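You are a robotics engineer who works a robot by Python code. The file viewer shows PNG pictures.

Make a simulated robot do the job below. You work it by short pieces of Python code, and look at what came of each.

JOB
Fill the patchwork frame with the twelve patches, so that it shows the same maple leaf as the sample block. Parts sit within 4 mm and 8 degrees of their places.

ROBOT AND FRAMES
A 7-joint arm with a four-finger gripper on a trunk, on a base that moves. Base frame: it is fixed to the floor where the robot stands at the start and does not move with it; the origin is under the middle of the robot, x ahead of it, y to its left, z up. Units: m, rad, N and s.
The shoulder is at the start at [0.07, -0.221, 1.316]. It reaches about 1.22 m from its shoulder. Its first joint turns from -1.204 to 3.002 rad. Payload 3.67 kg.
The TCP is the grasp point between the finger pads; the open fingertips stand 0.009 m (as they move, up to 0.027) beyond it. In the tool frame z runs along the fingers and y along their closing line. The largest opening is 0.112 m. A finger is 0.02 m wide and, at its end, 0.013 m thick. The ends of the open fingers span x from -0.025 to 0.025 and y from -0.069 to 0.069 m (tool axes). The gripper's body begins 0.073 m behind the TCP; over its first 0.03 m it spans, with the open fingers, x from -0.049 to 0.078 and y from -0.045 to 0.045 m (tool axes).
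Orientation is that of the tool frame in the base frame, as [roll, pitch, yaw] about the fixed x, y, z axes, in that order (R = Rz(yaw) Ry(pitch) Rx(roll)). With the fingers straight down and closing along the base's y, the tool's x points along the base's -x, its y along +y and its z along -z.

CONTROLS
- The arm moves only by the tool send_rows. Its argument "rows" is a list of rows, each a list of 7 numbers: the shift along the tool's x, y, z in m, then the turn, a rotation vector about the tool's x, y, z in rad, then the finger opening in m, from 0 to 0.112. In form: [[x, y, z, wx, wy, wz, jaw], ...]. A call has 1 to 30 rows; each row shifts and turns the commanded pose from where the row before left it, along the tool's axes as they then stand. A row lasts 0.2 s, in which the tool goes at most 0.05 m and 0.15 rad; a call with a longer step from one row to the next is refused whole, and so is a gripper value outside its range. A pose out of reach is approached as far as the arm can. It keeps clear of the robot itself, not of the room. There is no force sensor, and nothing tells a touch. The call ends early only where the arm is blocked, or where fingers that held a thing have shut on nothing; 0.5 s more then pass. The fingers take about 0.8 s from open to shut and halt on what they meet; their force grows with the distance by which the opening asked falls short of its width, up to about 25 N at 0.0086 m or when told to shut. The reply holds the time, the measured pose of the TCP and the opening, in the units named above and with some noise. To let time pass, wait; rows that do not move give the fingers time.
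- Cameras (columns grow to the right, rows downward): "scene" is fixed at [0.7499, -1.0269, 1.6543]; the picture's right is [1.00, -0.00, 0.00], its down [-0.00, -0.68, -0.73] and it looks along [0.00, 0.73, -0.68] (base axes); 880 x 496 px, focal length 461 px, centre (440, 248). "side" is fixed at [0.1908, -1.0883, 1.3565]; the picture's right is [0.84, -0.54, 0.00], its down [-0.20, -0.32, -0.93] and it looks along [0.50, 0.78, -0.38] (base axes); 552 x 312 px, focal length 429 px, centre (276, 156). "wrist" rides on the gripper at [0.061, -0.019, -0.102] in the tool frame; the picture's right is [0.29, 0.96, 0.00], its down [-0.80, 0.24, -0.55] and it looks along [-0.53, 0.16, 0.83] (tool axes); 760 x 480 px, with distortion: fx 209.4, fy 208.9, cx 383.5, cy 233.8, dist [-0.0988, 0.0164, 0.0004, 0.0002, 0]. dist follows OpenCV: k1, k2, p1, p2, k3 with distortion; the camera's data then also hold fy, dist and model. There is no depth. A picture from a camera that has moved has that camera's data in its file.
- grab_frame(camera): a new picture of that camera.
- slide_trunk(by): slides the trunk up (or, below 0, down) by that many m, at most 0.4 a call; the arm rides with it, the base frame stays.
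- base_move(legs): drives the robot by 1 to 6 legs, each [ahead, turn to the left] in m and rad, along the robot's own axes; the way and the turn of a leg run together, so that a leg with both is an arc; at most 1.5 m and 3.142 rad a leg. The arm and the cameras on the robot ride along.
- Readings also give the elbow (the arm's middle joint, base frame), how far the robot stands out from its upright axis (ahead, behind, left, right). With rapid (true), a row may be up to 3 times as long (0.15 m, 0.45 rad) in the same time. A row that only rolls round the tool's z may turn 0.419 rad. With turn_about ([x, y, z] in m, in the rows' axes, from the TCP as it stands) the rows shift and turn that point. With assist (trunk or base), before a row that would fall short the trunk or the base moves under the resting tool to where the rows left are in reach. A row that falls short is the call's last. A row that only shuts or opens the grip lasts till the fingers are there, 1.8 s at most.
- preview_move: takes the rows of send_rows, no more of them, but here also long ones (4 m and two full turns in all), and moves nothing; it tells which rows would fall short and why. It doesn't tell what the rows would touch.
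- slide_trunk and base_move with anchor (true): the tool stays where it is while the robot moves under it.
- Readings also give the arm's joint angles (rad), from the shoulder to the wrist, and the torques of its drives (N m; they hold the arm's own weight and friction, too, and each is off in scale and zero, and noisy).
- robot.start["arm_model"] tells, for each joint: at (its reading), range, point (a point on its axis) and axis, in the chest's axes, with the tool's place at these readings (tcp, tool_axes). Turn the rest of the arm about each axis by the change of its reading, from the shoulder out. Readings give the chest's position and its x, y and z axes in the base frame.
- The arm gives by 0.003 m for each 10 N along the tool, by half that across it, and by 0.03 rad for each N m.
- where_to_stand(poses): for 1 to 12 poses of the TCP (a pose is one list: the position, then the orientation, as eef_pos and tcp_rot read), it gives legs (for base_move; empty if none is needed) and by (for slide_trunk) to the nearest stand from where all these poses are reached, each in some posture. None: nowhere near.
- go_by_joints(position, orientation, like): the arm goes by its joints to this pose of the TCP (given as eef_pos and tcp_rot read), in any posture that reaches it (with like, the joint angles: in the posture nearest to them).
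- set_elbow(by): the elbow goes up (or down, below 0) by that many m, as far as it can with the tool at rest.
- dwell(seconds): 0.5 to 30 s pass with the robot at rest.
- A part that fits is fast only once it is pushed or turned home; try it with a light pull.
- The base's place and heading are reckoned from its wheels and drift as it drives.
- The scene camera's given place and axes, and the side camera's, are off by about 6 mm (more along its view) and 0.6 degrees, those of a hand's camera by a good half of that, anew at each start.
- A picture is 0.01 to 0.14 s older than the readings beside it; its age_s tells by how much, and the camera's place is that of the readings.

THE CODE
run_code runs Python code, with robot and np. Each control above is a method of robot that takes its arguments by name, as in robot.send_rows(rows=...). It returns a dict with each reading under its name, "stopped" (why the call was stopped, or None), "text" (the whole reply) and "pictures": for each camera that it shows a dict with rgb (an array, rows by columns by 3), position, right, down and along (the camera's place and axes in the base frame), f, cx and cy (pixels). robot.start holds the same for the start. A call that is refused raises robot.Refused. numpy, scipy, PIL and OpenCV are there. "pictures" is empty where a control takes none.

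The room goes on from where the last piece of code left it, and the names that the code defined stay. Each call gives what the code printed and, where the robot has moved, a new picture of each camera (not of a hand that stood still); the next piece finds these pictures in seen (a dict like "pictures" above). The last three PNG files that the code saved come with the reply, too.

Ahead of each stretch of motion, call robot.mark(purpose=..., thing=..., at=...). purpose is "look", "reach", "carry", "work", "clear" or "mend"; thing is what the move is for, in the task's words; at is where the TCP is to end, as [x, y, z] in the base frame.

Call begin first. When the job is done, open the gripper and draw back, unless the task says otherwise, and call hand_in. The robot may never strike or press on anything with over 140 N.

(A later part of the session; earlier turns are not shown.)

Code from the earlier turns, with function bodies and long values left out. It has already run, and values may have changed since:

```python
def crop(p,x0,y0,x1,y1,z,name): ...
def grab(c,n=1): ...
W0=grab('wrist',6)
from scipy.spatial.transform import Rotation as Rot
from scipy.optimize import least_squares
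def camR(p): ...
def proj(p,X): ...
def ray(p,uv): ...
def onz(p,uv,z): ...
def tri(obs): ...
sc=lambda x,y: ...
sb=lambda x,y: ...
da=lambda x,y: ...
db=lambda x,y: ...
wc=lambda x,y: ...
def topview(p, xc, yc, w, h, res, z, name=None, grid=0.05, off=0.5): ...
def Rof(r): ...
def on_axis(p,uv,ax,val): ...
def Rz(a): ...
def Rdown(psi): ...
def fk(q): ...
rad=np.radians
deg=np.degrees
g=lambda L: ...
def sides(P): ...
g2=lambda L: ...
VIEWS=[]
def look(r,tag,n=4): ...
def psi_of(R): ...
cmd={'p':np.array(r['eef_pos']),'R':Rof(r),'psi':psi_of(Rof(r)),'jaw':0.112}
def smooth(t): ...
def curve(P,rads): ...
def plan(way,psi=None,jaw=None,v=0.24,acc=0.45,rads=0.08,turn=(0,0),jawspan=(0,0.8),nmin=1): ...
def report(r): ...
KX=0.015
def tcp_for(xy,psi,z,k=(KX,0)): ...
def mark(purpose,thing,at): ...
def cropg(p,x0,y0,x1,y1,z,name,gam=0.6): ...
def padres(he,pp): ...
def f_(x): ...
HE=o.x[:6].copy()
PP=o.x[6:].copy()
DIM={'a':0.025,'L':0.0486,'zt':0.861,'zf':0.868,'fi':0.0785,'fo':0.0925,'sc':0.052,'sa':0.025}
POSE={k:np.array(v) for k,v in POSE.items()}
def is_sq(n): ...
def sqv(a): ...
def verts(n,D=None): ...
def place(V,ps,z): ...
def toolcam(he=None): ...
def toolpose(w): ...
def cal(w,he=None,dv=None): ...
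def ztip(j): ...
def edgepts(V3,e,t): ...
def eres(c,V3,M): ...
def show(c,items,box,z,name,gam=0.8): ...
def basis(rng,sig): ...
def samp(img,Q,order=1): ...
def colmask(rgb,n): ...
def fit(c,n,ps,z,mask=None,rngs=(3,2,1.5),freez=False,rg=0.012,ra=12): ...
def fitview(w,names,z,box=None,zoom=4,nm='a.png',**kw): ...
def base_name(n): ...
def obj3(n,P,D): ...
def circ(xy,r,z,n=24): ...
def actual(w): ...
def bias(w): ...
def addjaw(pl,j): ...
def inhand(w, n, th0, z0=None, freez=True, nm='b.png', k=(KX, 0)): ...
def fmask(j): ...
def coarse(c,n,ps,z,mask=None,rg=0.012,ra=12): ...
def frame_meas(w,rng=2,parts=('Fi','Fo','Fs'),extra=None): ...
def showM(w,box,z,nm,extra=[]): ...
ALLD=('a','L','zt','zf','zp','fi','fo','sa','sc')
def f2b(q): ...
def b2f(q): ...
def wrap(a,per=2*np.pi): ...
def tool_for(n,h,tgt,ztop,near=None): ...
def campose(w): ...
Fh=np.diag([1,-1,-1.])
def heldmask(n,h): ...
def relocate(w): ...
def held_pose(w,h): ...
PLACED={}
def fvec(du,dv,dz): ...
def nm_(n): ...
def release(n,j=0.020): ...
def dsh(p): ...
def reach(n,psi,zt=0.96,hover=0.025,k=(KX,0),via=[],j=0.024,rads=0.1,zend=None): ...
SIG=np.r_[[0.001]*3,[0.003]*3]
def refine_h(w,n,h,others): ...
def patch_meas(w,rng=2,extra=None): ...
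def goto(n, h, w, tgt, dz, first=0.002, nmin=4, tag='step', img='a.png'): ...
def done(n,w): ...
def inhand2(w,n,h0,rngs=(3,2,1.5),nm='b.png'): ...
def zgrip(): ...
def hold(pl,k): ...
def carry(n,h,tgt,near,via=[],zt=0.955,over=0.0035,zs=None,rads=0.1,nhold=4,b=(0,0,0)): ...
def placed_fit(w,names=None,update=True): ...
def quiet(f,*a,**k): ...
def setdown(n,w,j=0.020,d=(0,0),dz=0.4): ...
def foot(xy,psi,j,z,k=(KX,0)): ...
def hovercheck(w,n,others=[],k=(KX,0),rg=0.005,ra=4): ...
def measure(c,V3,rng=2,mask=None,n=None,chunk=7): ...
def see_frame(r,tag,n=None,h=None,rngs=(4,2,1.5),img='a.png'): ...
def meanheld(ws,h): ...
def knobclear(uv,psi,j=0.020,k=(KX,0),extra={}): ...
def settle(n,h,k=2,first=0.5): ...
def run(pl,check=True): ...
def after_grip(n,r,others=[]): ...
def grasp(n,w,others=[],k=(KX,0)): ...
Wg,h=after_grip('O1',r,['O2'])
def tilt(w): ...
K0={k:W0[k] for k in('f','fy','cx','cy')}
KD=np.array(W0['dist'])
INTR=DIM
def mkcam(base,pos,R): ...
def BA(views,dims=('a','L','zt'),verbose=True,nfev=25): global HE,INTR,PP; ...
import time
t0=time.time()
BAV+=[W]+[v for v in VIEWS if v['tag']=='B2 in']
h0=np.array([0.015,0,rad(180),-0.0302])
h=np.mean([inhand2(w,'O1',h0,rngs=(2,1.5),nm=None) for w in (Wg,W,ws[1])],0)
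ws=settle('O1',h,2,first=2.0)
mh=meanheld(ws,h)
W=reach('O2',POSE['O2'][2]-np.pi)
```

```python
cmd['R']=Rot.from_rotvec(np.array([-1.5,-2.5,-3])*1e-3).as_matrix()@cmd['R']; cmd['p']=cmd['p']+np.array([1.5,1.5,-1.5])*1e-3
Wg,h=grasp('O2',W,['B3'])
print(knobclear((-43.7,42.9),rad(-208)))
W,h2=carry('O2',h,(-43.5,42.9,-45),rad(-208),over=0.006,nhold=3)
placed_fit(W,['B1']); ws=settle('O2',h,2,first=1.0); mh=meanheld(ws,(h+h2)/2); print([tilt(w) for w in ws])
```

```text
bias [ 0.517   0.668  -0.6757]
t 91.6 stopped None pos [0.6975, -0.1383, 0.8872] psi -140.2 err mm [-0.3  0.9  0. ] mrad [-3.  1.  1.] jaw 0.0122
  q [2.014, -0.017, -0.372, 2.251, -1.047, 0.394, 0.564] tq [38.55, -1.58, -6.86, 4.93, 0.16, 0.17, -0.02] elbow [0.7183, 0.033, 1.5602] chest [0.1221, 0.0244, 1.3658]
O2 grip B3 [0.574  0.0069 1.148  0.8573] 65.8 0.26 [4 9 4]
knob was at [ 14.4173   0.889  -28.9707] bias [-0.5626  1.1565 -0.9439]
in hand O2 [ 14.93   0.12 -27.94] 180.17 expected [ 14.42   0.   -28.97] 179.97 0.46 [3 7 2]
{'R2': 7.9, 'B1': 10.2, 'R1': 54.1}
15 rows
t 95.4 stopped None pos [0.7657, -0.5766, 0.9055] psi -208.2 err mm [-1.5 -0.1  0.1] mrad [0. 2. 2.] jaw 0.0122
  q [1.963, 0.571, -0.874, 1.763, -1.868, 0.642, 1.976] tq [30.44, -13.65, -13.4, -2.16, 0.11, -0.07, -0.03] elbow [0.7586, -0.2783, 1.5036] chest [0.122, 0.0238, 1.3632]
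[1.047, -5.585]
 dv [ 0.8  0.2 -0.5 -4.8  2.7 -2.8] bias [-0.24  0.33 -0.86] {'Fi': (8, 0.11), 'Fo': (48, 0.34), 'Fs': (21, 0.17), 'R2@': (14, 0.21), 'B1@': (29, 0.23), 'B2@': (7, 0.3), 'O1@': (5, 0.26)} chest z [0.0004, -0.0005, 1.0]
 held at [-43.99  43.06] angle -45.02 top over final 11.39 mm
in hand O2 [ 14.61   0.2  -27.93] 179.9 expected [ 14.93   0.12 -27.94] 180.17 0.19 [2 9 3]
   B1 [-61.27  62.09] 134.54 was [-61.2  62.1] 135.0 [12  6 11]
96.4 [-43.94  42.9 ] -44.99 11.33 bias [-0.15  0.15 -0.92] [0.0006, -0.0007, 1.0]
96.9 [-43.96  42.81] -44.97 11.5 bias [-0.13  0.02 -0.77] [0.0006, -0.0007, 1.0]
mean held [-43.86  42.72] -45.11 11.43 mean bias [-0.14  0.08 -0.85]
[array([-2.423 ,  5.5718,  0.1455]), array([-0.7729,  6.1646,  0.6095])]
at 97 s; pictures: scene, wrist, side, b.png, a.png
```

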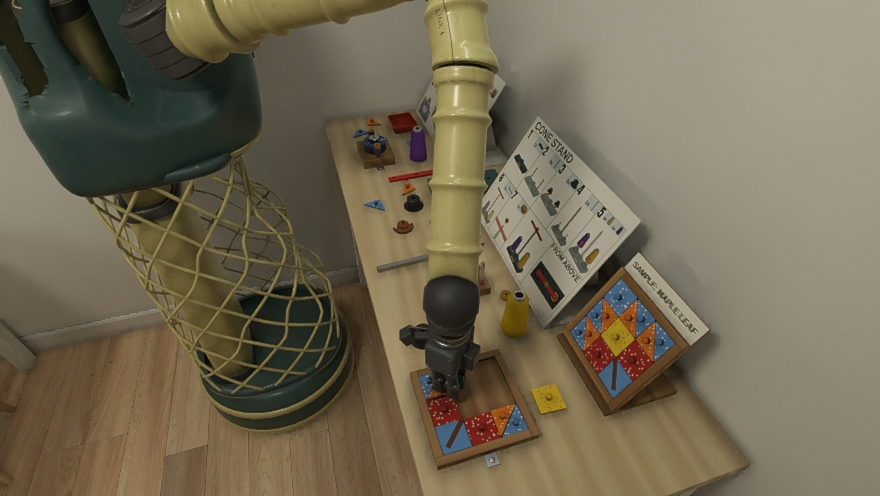

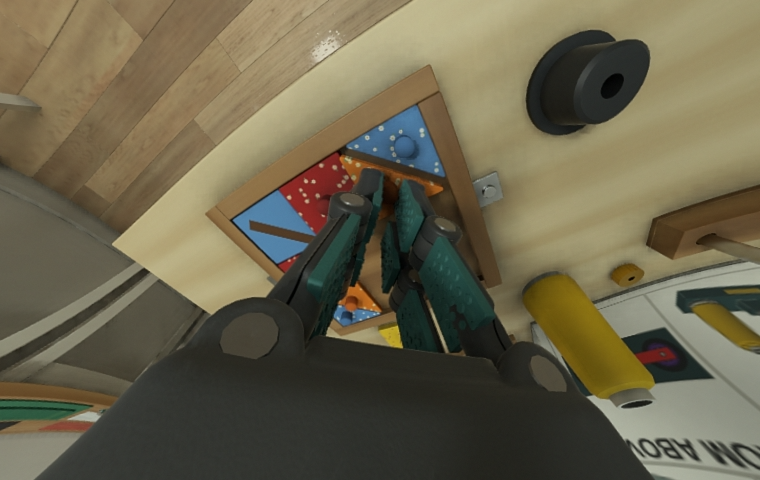

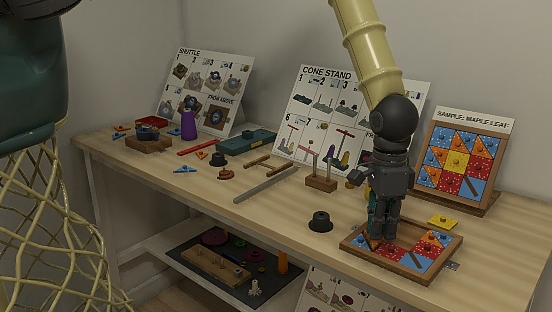

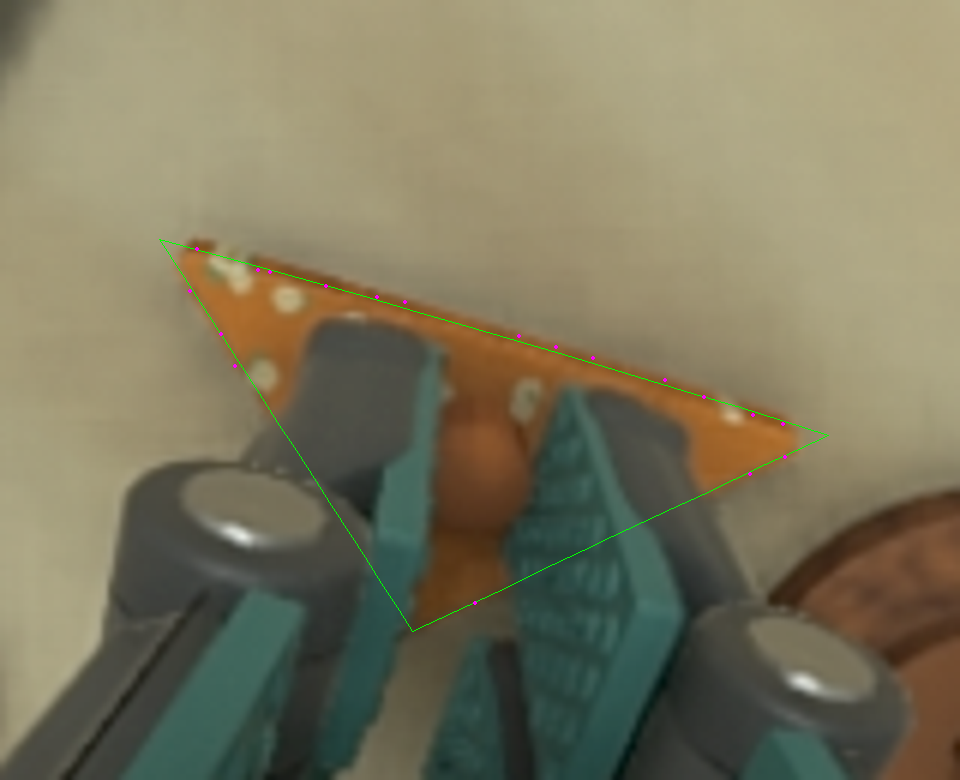

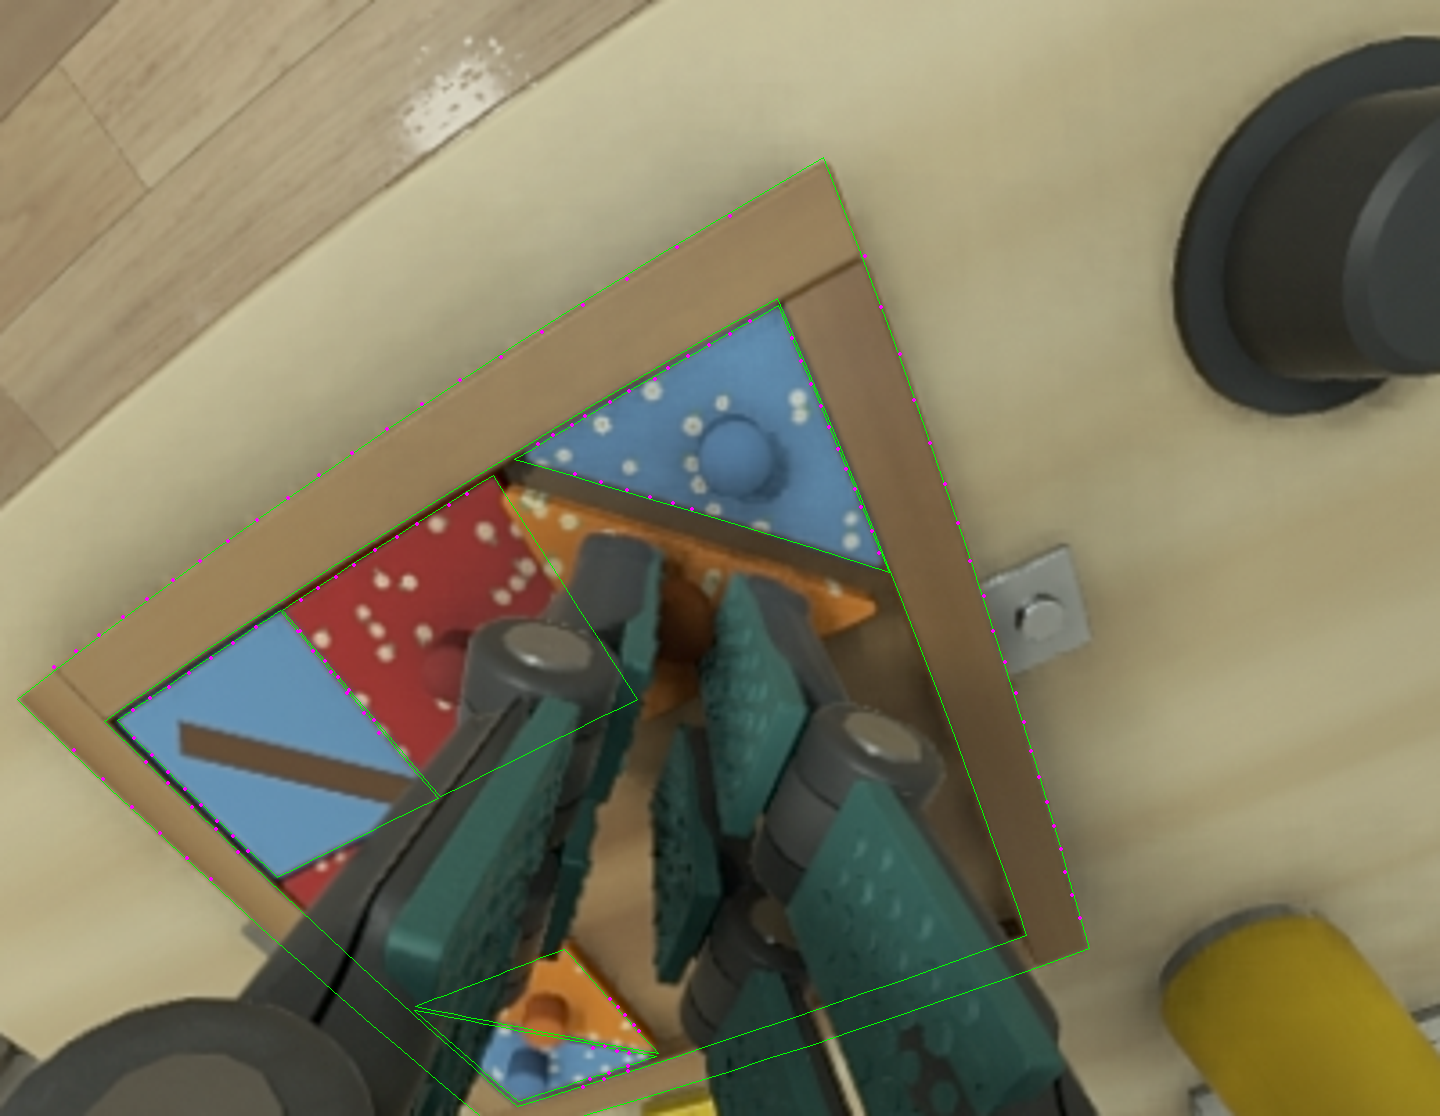

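```python
def inhand2(w,n,h0,rngs=(3,2,1.5),nm='b.png'):
    c=toolcam(); c=mkcam(w,Fh@c['position'],Fh@camR(c)); V=verts(n); x=np.array(h0,float); m=fmask(w['jaw'])
    def rob(e): return np.sign(e)*np.sqrt(2*np.log1p(e*e/2))
    for rn in rngs:
        M=measure(c,place(V,x,x[3]),rn,m,n); ee=M[:,0].astype(int); wt=1/np.sqrt(np.maximum(np.bincount(ee)[ee]/4,1))
        x=least_squares(lambda y:np.r_[rob(eres(c,place(V,y,y[3]),M)/0.35)*wt,(y-h0)/[0.002,0.0003,0.015,0.0003]],x,x_scale=[1e-3,1e-3,0.03,1e-3]).x
    e=eres(c,place(V,x,x[3]),M)
    print('in hand',n,(x[[0,1,3]]*1e3).round(2),deg(x[2]).round(2),'expected',(h0[[0,1,3]]*1e3).round(2),deg(h0[2]).round(2),np.median(abs(e)).round(2),np.bincount(M[abs(e)<0.6,0].astype(int),minlength=len(V)))
    if nm: show(c,[(place(V,x,x[3]),M)],(310,115,470,245),6,nm)
    return x
BAV.append(ws[-1])
h0=np.array([0.0144,0,rad(180),-0.0289]); h=np.mean([inhand2(w,'O2',h0,rngs=(2,1.5),nm=None) for w in (Wg,W,ws[1])],0)
W=goto('O2',h,meanheld(ws,h),(-44.2,42.8,-45),0.6,first=0.002,tag='in',nmin=6)
```

```text
in hand O2 [ 14.47  -0.01 -28.74] 180.1 expected [ 14.4   0.  -28.9] 180.0 0.18 [3 7 3]
in hand O2 [ 14.15   0.18 -28.8 ] 179.85 expected [ 14.4   0.  -28.9] 180.0 0.23 [3 8 3]
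in hand O2 [ 14.17   0.17 -28.8 ] 179.83 expected [ 14.4   0.  -28.9] 180.0 0.19 [3 8 3]
mean held [-43.48  42.39] -45.22 10.58 mean bias [-0.14  0.08 -0.85]
move [-0.68  0.45] -9.98 turn 0.22
t 98.3 stopped None pos [0.7649, -0.5757, 0.8937] psi -208.0 err mm [-1.5  0.5 -1.7] mrad [ 1.  3. -2.] jaw 0.0122
  q [1.95, 0.579, -0.859, 1.754, -1.857, 0.635, 1.969] tq [31.19, -14.15, -13.04, -2.39, 0.04, 0.09, -0.08] elbow [0.761, -0.2794, 1.4977] chest [0.1222, 0.0235, 1.3632]
 dv [ 1.  -0.5  0.1 -7.3  1.4 -1.2] bias [ 0.01  0.28 -1.14] {'Fi': (5, 0.06), 'Fo': (49, 0.3), 'Fs': (20, 0.26), 'R2@': (16, 0.18), 'B1@': (25, 0.16), 'B2@': (3, 0.22), 'O1@': (3, 0.35)} chest z [0.0006, -0.0007, 1.0]
 held at [-43.98  42.83] angle -45.2 top over final 0.26 mm
 miss (u,v,z,angle) [ 0.22  0.03 -0.34 -0.2 ]
at 98 s; pictures: scene, wrist, side, a.png
```

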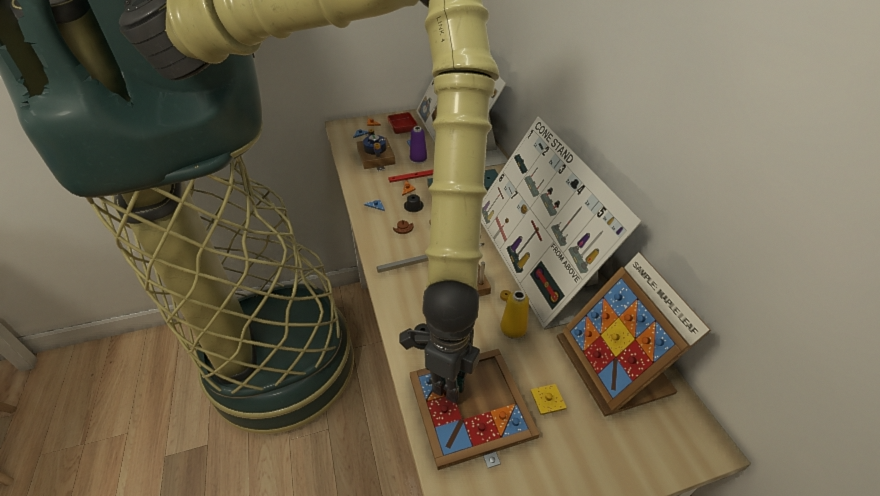

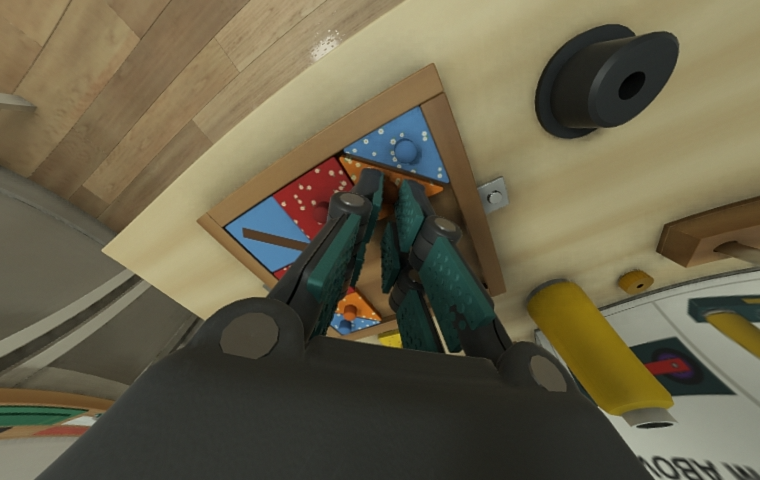

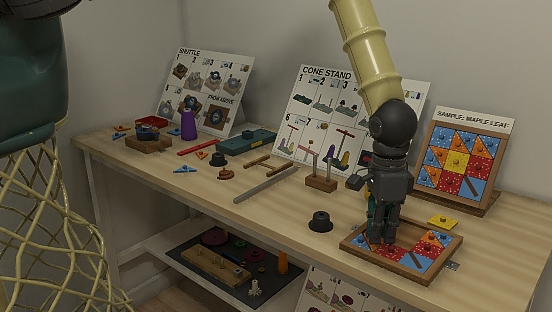

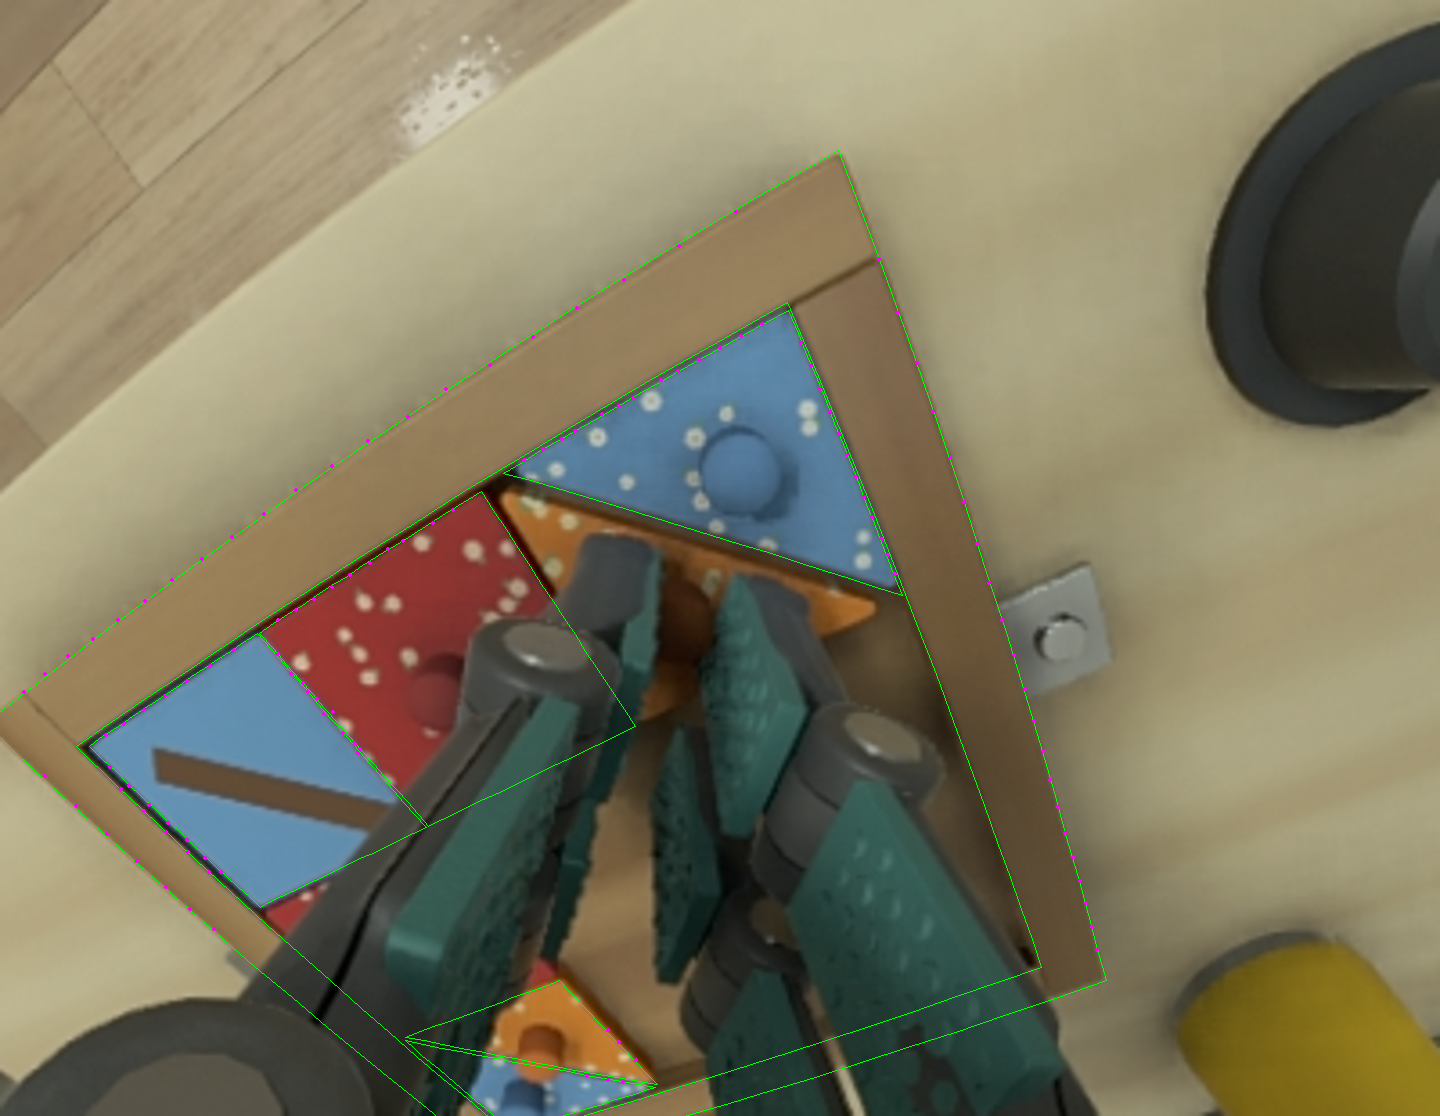

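```python
setdown('O2',W)
print(knobclear((60.9,-9),rad(-208)))
W=reach('B3',POSE['B3'][2]-np.pi,via=[[0.67,-0.15,0.96]],zend=0.945); hovercheck(W,'B3',['O3']); print(bias(W)*1e3,tilt(W))
```

```text
t 99.1 stopped None pos [0.7661, -0.5751, 0.8939] psi -208.0 err mm [-0.3  1.1 -1.5] mrad [ 1.  3. -2.] jaw 0.0196
  q [1.948, 0.579, -0.857, 1.752, -1.857, 0.635, 1.97] tq [31.52, -12.76, -12.41, -1.79, 0.14, 0.08, -0.02] elbow [0.7617, -0.2799, 1.496] chest [0.1221, 0.0235, 1.3632]
{'B2': 8.2, 'O1': 8.6, 'R1': 44.8}
18 rows 0.4068710095133959
t 103.0 stopped None pos [0.5814, 0.0201, 0.9127] psi -114.0 err mm [0.2 0.6 1.2] mrad [-3.  2.  2.] jaw 0.0235
  q [2.119, -0.281, -0.033, 2.421, -0.515, 0.358, -0.042] tq [35.76, 5.03, -4.45, 6.27, 0.06, 0.0, 0.07] elbow [0.6282, 0.1535, 1.5909] chest [0.1216, 0.0241, 1.3635]
 chest z [0.0001, -0.0003, 1.0] [5.236, -0.175]
B3 hover B3 [0.5745 0.0057 1.1584 0.8573] 66.4 0.13 [ 5 14  2]
O3 none
dv [ 0.5965  0.5312 -1.5971 -0.3144  0.9184 -3.956 ]
B3 hover B3 [0.5751 0.0058 1.1529 0.8573] 66.1 0.08 [ 5 14  3]
height by size: 0.61 mm
[ 0.0565  0.6541 -0.8684] [-2.4282  3.1354 -2.7422]
at 103 s; pictures: scene, wrist, side, a.png
```

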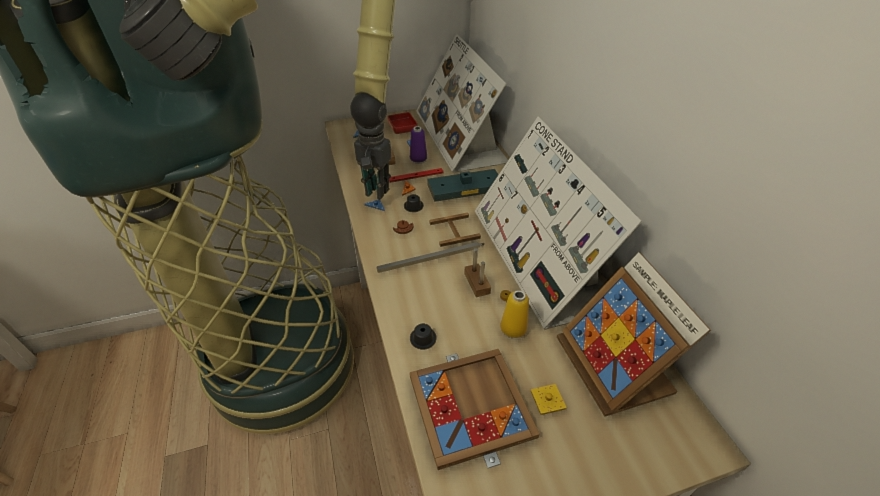

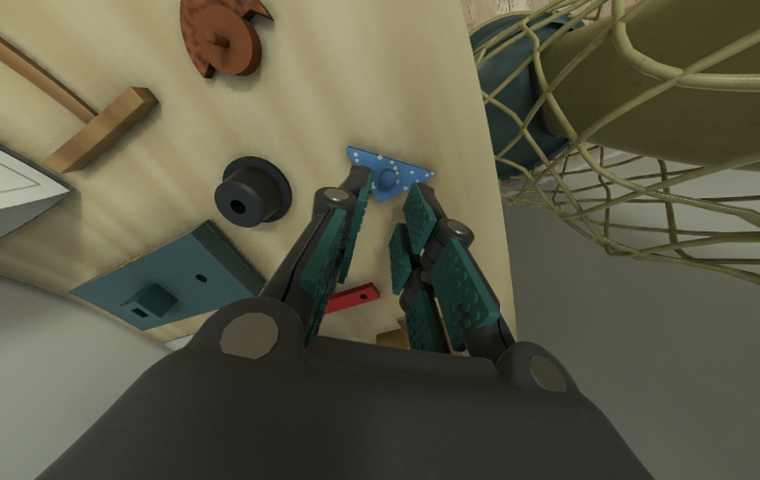

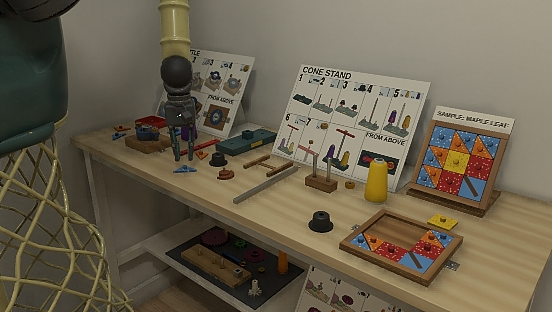

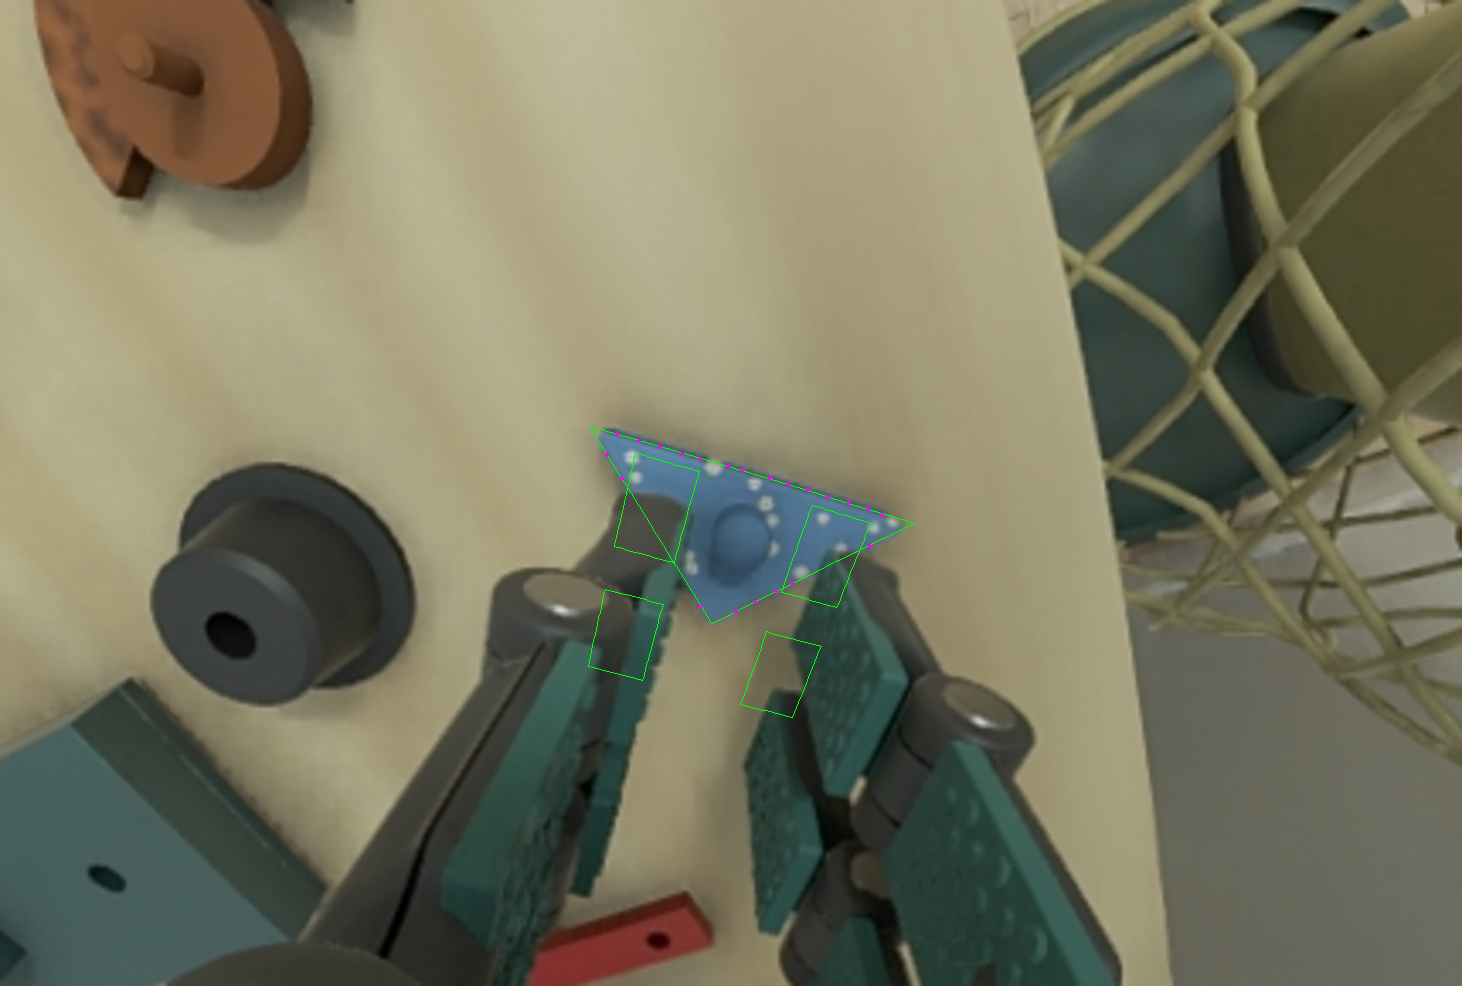

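```python
def after_grip(n,r,others=[],b=None):
    w=look(r,n+' grip')
    if b is not None: w['tp']=((toolpose(w)[0]+3*(cmd['p']+b))/4,toolpose(w)[1])
    if others:
        fitview(w,others,DIM['zt'],rg=0.004,ra=2)
        if w.get('M'): relocate(w)
    p,R=actual(w); X=Fh@R.T@(np.r_[POSE[n][:2],DIM['zt']]-p); print('knob was at',X*1e3,'bias',bias(w)*1e3)
    assert 0.011<r['grip_width']<0.0135
    return w,inhand2(w,n,np.array([X[0],0.0,POSE[n][2]-psi_of(R),X[2]]))
def grasp(n,w,others=[],k=(KX,0)):
    b=bias(w); print('bias',b*1e3); assert np.abs(b).max()<0.006
    tg=tcp_for(POSE[n],cmd['psi'],zgrip(),k)
    r=run(addjaw(plan([tg-b],v=0.06,acc=0.15),0.007)); return after_grip(n,r,others,b)
Wg,h=grasp('B3',W)
W,h2=carry('B3',h,(61,-9,-45),rad(-208),via=[[0.68,-0.17,0.955]],over=0.005,nhold=3,zs=0.945)
placed_fit(W,['O1']); h=(h+h2)/2; ws=settle('B3',h,1); mh=meanheld([W]+ws,h)
```

```text
bias [ 0.0565  0.6541 -0.8684]
t 105.2 stopped None pos [0.581, 0.0199, 0.8859] psi -114.0 err mm [-0.2  1.1 -1.5] mrad [0. 5. 0.] jaw 0.0125
  q [2.058, -0.265, -0.037, 2.388, -0.443, 0.372, -0.117] tq [35.83, 4.77, -3.95, 6.35, 0.32, 0.33, 0.0] elbow [0.646, 0.1538, 1.5674] chest [0.1217, 0.0255, 1.3648]
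knob was at [ 14.8617   0.2612 -29.2667] bias [-0.1047  0.6569 -0.8392]
in hand B3 [ 15.51   0.15 -29.13] 180.4 expected [ 14.86   0.   -29.27] 179.99 0.29 [ 3 12  4]
20 rows
t 111.0 stopped None pos [0.8844, -0.5967, 0.9052] psi -208.4 err mm [ 1.6 -0.7 -0.3] mrad [1. 3. 0.] jaw 0.0125
  q [2.377, 0.955, -0.557, 1.538, -0.325, -0.473, 0.133] tq [24.7, -32.46, 1.28, -7.36, -0.04, 0.09, 0.06] elbow [0.646, -0.4656, 1.5503] chest [0.1324, -0.0014, 1.3661]
[3.84, -3.665]
 dv [-0.3  1.4 -0.7 -9.  -0.8  0. ] bias [ 1.14  0.69 -1.3 ] {'Fi': (35, 0.1), 'Fo': (36, 0.3), 'Fs': (39, 0.22), 'R1@': (43, 0.26), 'R2@': (19, 0.09), 'B2@': (13, 0.09), 'O1@': (13, 1.19)} chest z [0.0083, -0.0184, 0.9998]
 held at [61.97 -9.05] angle -45.04 top over final 9.87 mm
in hand B3 [ 15.26   0.34 -29.05] 180.49 expected [ 15.51   0.15 -29.13] 180.4 0.17 [ 2 13  4]
   O1 [ 42.72 -43.89] 134.81 was [ 43.44 -44.3 ] 135.08 [9 4 0]
111.5 [62.42 -8.95] -44.96 9.46 bias [ 1.48  1.   -1.77] [0.0072, -0.0161, 0.9998]
mean held [62.21 -9.08] -44.98 9.68 mean bias [ 1.31  0.85 -1.54]
at 112 s; pictures: scene, wrist, side, b.png, a.png
```

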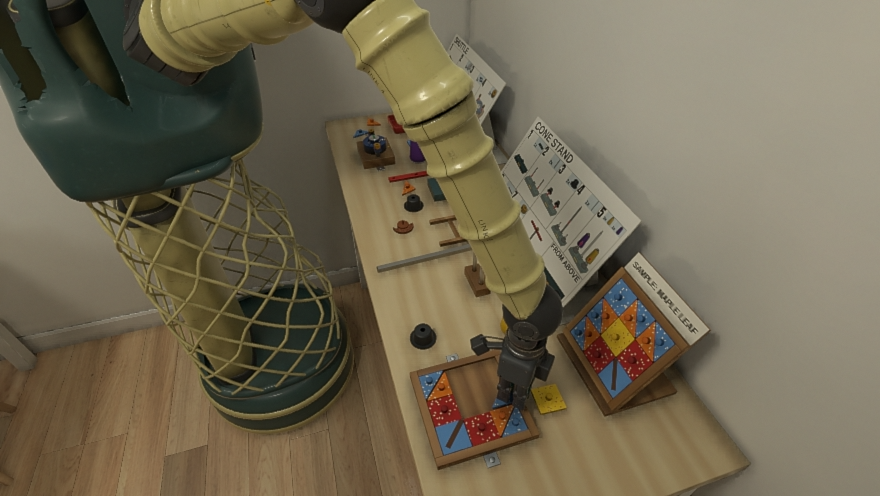

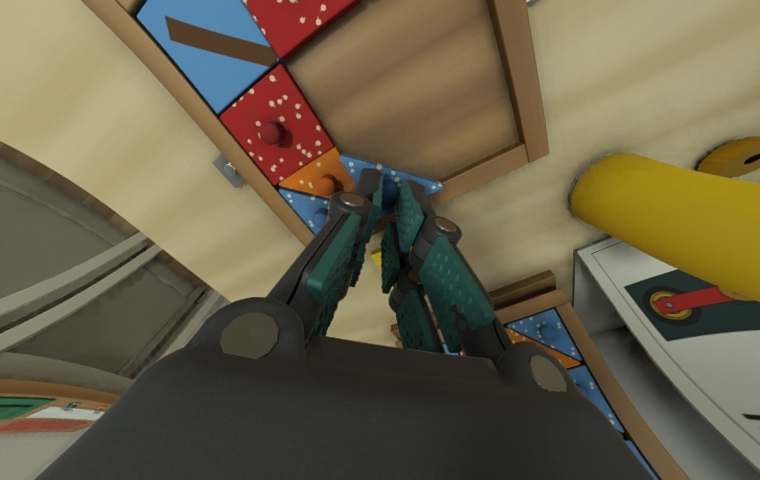

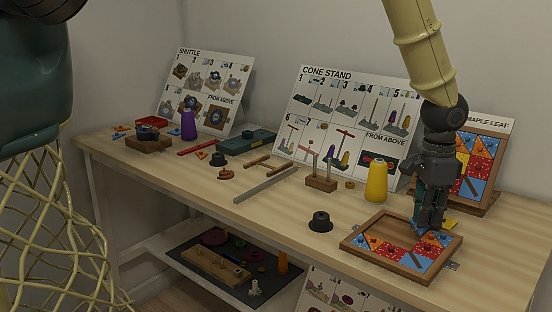

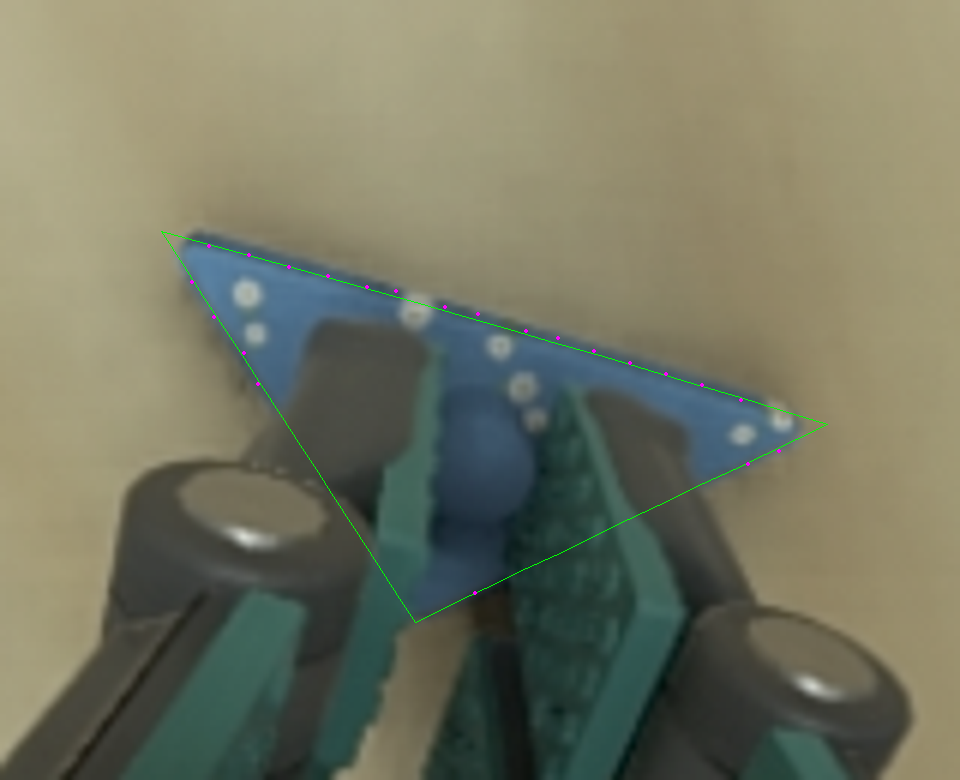

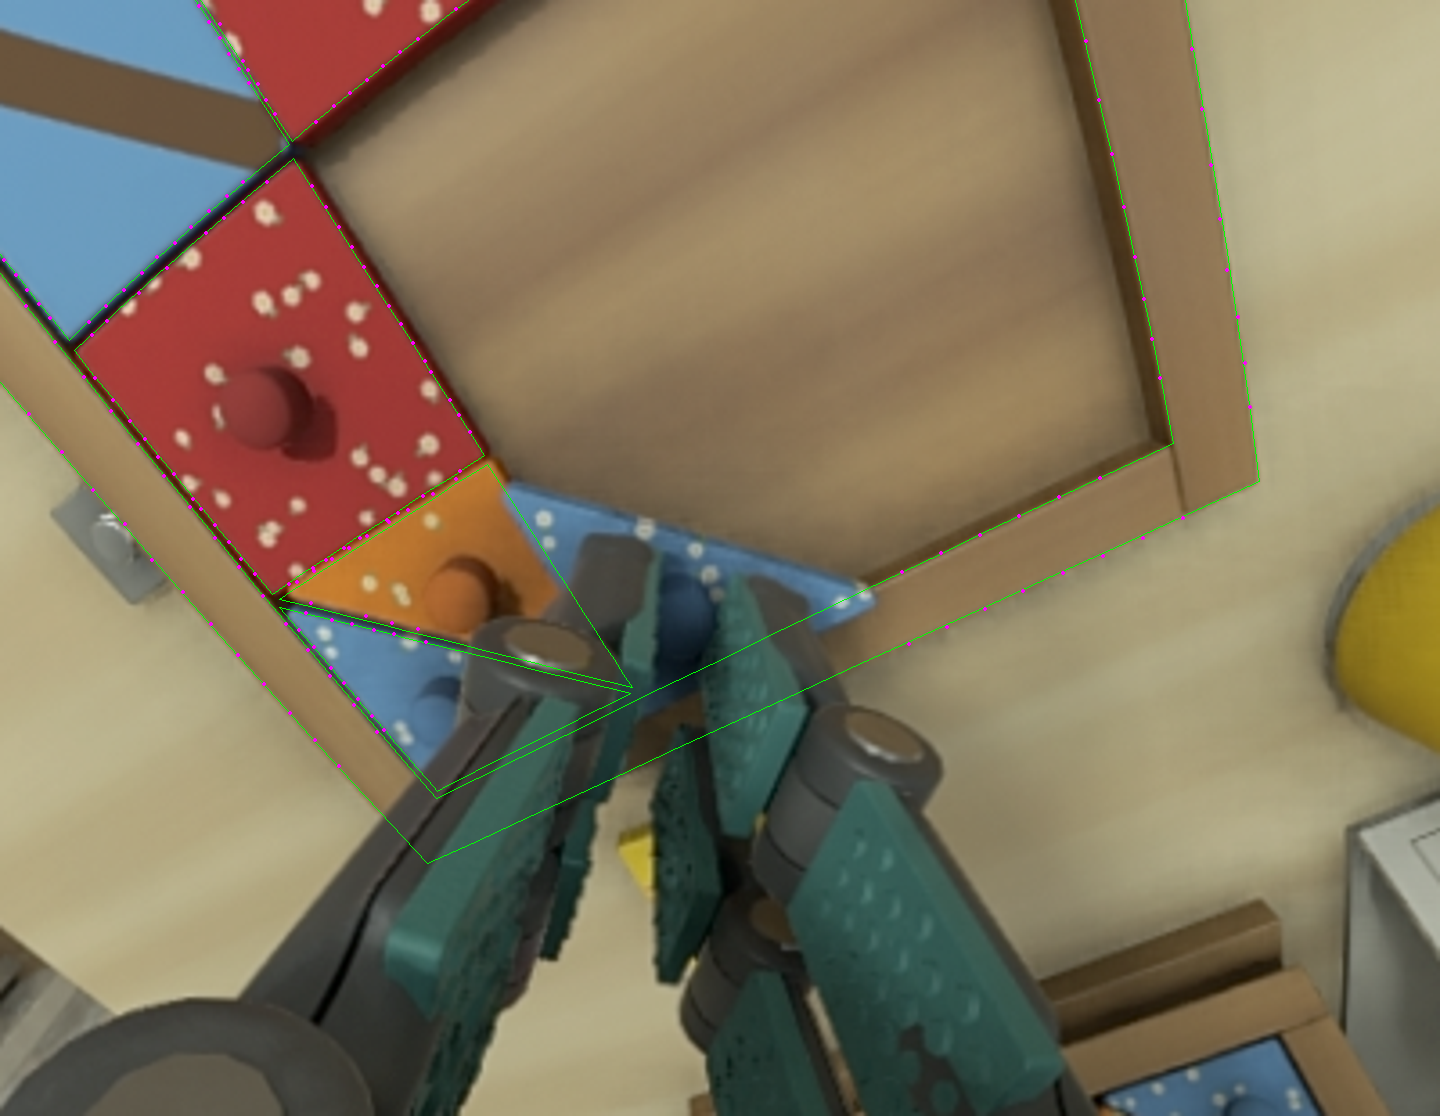

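```python
ws=settle('B3',h,2,first=1.0); placed_fit(ws[-1],['O1']); mh=meanheld(ws,h)
assert np.abs(bias(ws[0])-bias(ws[1])).max()<0.0012
W=goto('B3',h,mh,(61.1,-8.8,-45),0.8,first=0.001,tag='in',nmin=7)
```

```text
112.5 [62.73 -9.13] -44.91 9.4 bias [ 1.83  0.9  -1.84] [0.0062, -0.0141, 0.9999]
113.0 [62.76 -9.12] -44.9 9.39 bias [ 1.85  0.91 -1.85] [0.006, -0.0137, 0.9999]
   O1 [ 42.67 -43.8 ] 134.89 was [ 42.72 -43.89] 134.81 [9 5 0]
mean held [62.75 -9.13] -44.9 9.39 mean bias [ 1.84  0.9  -1.84]
move [-1.66  0.31] -8.59 turn -0.10
t 115.4 stopped None pos [0.8804, -0.596, 0.8969] psi -208.5 err mm [-0.7  0.1 -0.1] mrad [4. 0. 2.] jaw 0.0121
  q [2.363, 0.967, -0.546, 1.531, -0.325, -0.469, 0.127] tq [24.82, -33.3, 0.21, -6.5, 0.06, 0.05, -0.13] elbow [0.6392, -0.4694, 1.5413] chest [0.131, 0.0013, 1.3675]
 dv [ 0.3  0.1 -0.1 -7.5  0.2 -0.4] bias [0.32 1.04 0.18] {'Fi': (34, 0.1), 'Fo': (34, 0.38), 'Fs': (42, 0.21), 'R1@': (44, 0.22), 'R2@': (19, 0.14), 'B2@': (13, 0.13), 'O1@': (15, 0.06)} chest z [0.0073, -0.0166, 0.9998]
 held at [59.67 -8.25] angle -44.97 top over final 2.82 mm
 miss (u,v,z,angle) [-1.43  0.55  2.02  0.03]
at 115 s; pictures: scene, wrist, side, a.png
```

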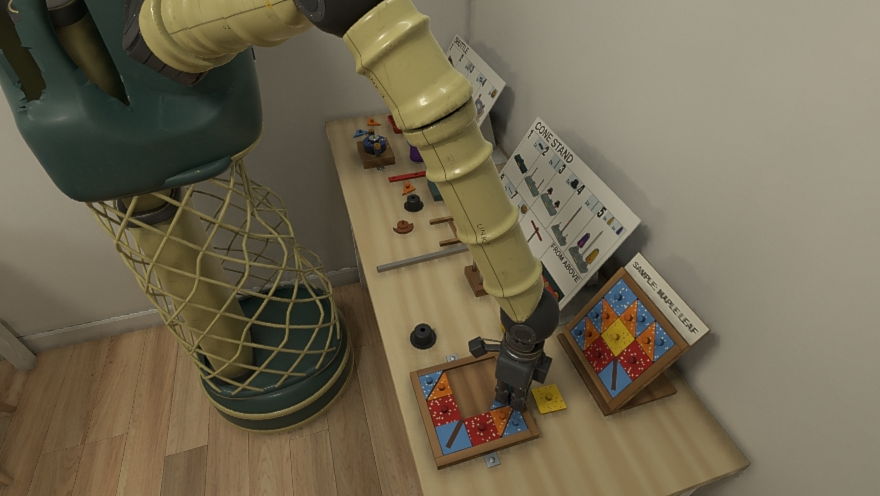

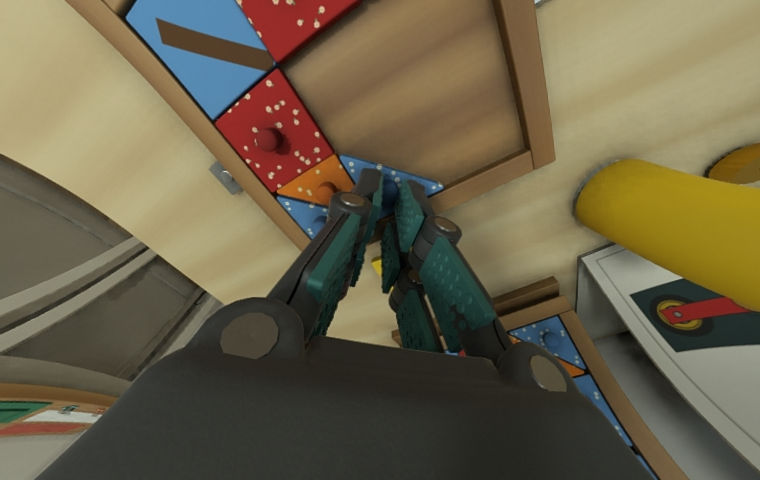

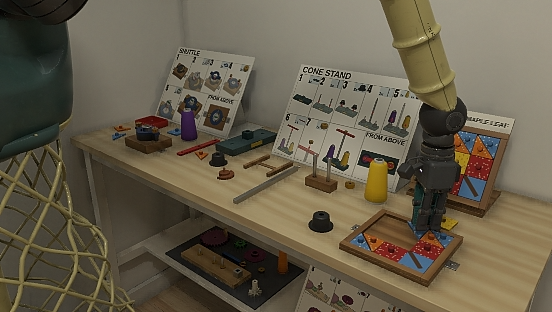

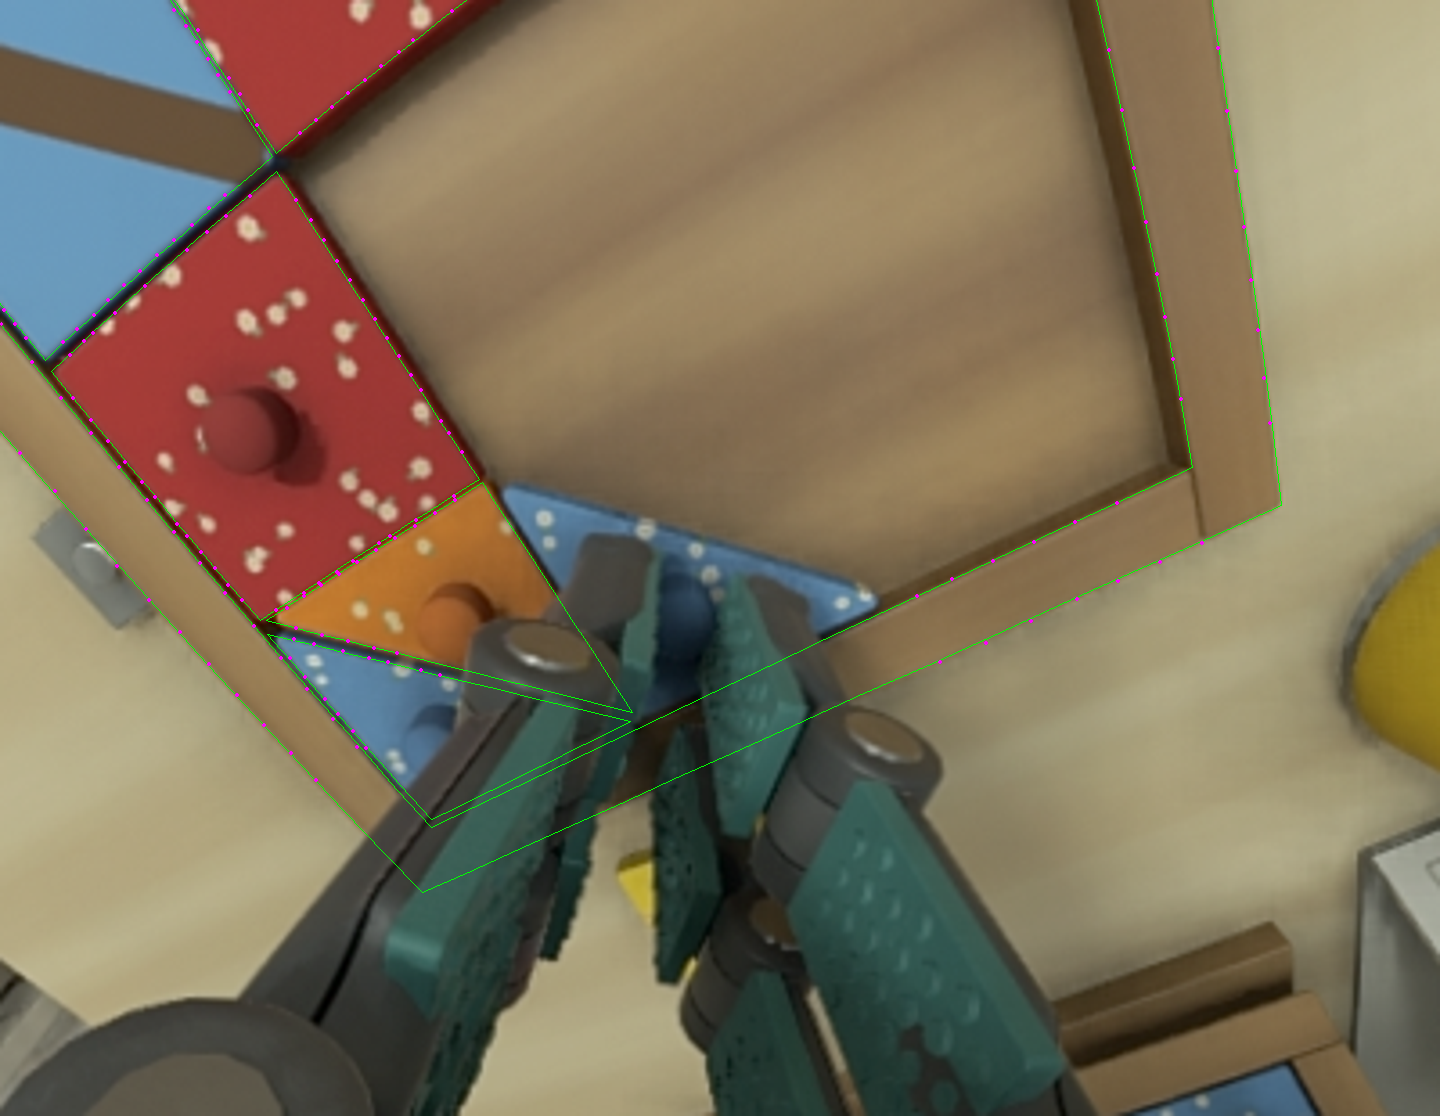

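```python
BAV.append(W)
W=goto('B3',h,W,(61.5,-9.4,-45),0.7,tag='trim',nmin=4,img=None)
```

```text
move [ 1.82 -1.16] -2.12 turn -0.03
t 116.2 stopped None pos [0.8831, -0.5951, 0.8952] psi -208.6 err mm [-0.1  1.6  0.4] mrad [3. 1. 3.] jaw 0.0121
  q [2.354, 0.97, -0.538, 1.522, -0.325, -0.473, 0.127] tq [24.45, -32.31, 1.03, -7.7, 0.05, 0.19, 0.14] elbow [0.6468, -0.4729, 1.5392] chest [0.1302, 0.0031, 1.3661]
 dv [ 0.1  0.4  0.3 -5.9 -1.8  1.2] bias [-0.09  1.62  0.49] {'Fi': (35, 0.15), 'Fo': (33, 0.44), 'Fs': (39, 0.17), 'R1@': (47, 0.23), 'R2@': (17, 0.15), 'B2@': (14, 0.16), 'O1@': (15, 0.1)} chest z [0.0071, -0.0159, 0.9998]
 held at [61.31 -8.71] angle -44.87 top over final 1.00 mm
 miss (u,v,z,angle) [-0.19  0.69  0.3   0.13]
at 116 s; pictures: scene, wrist, side
```

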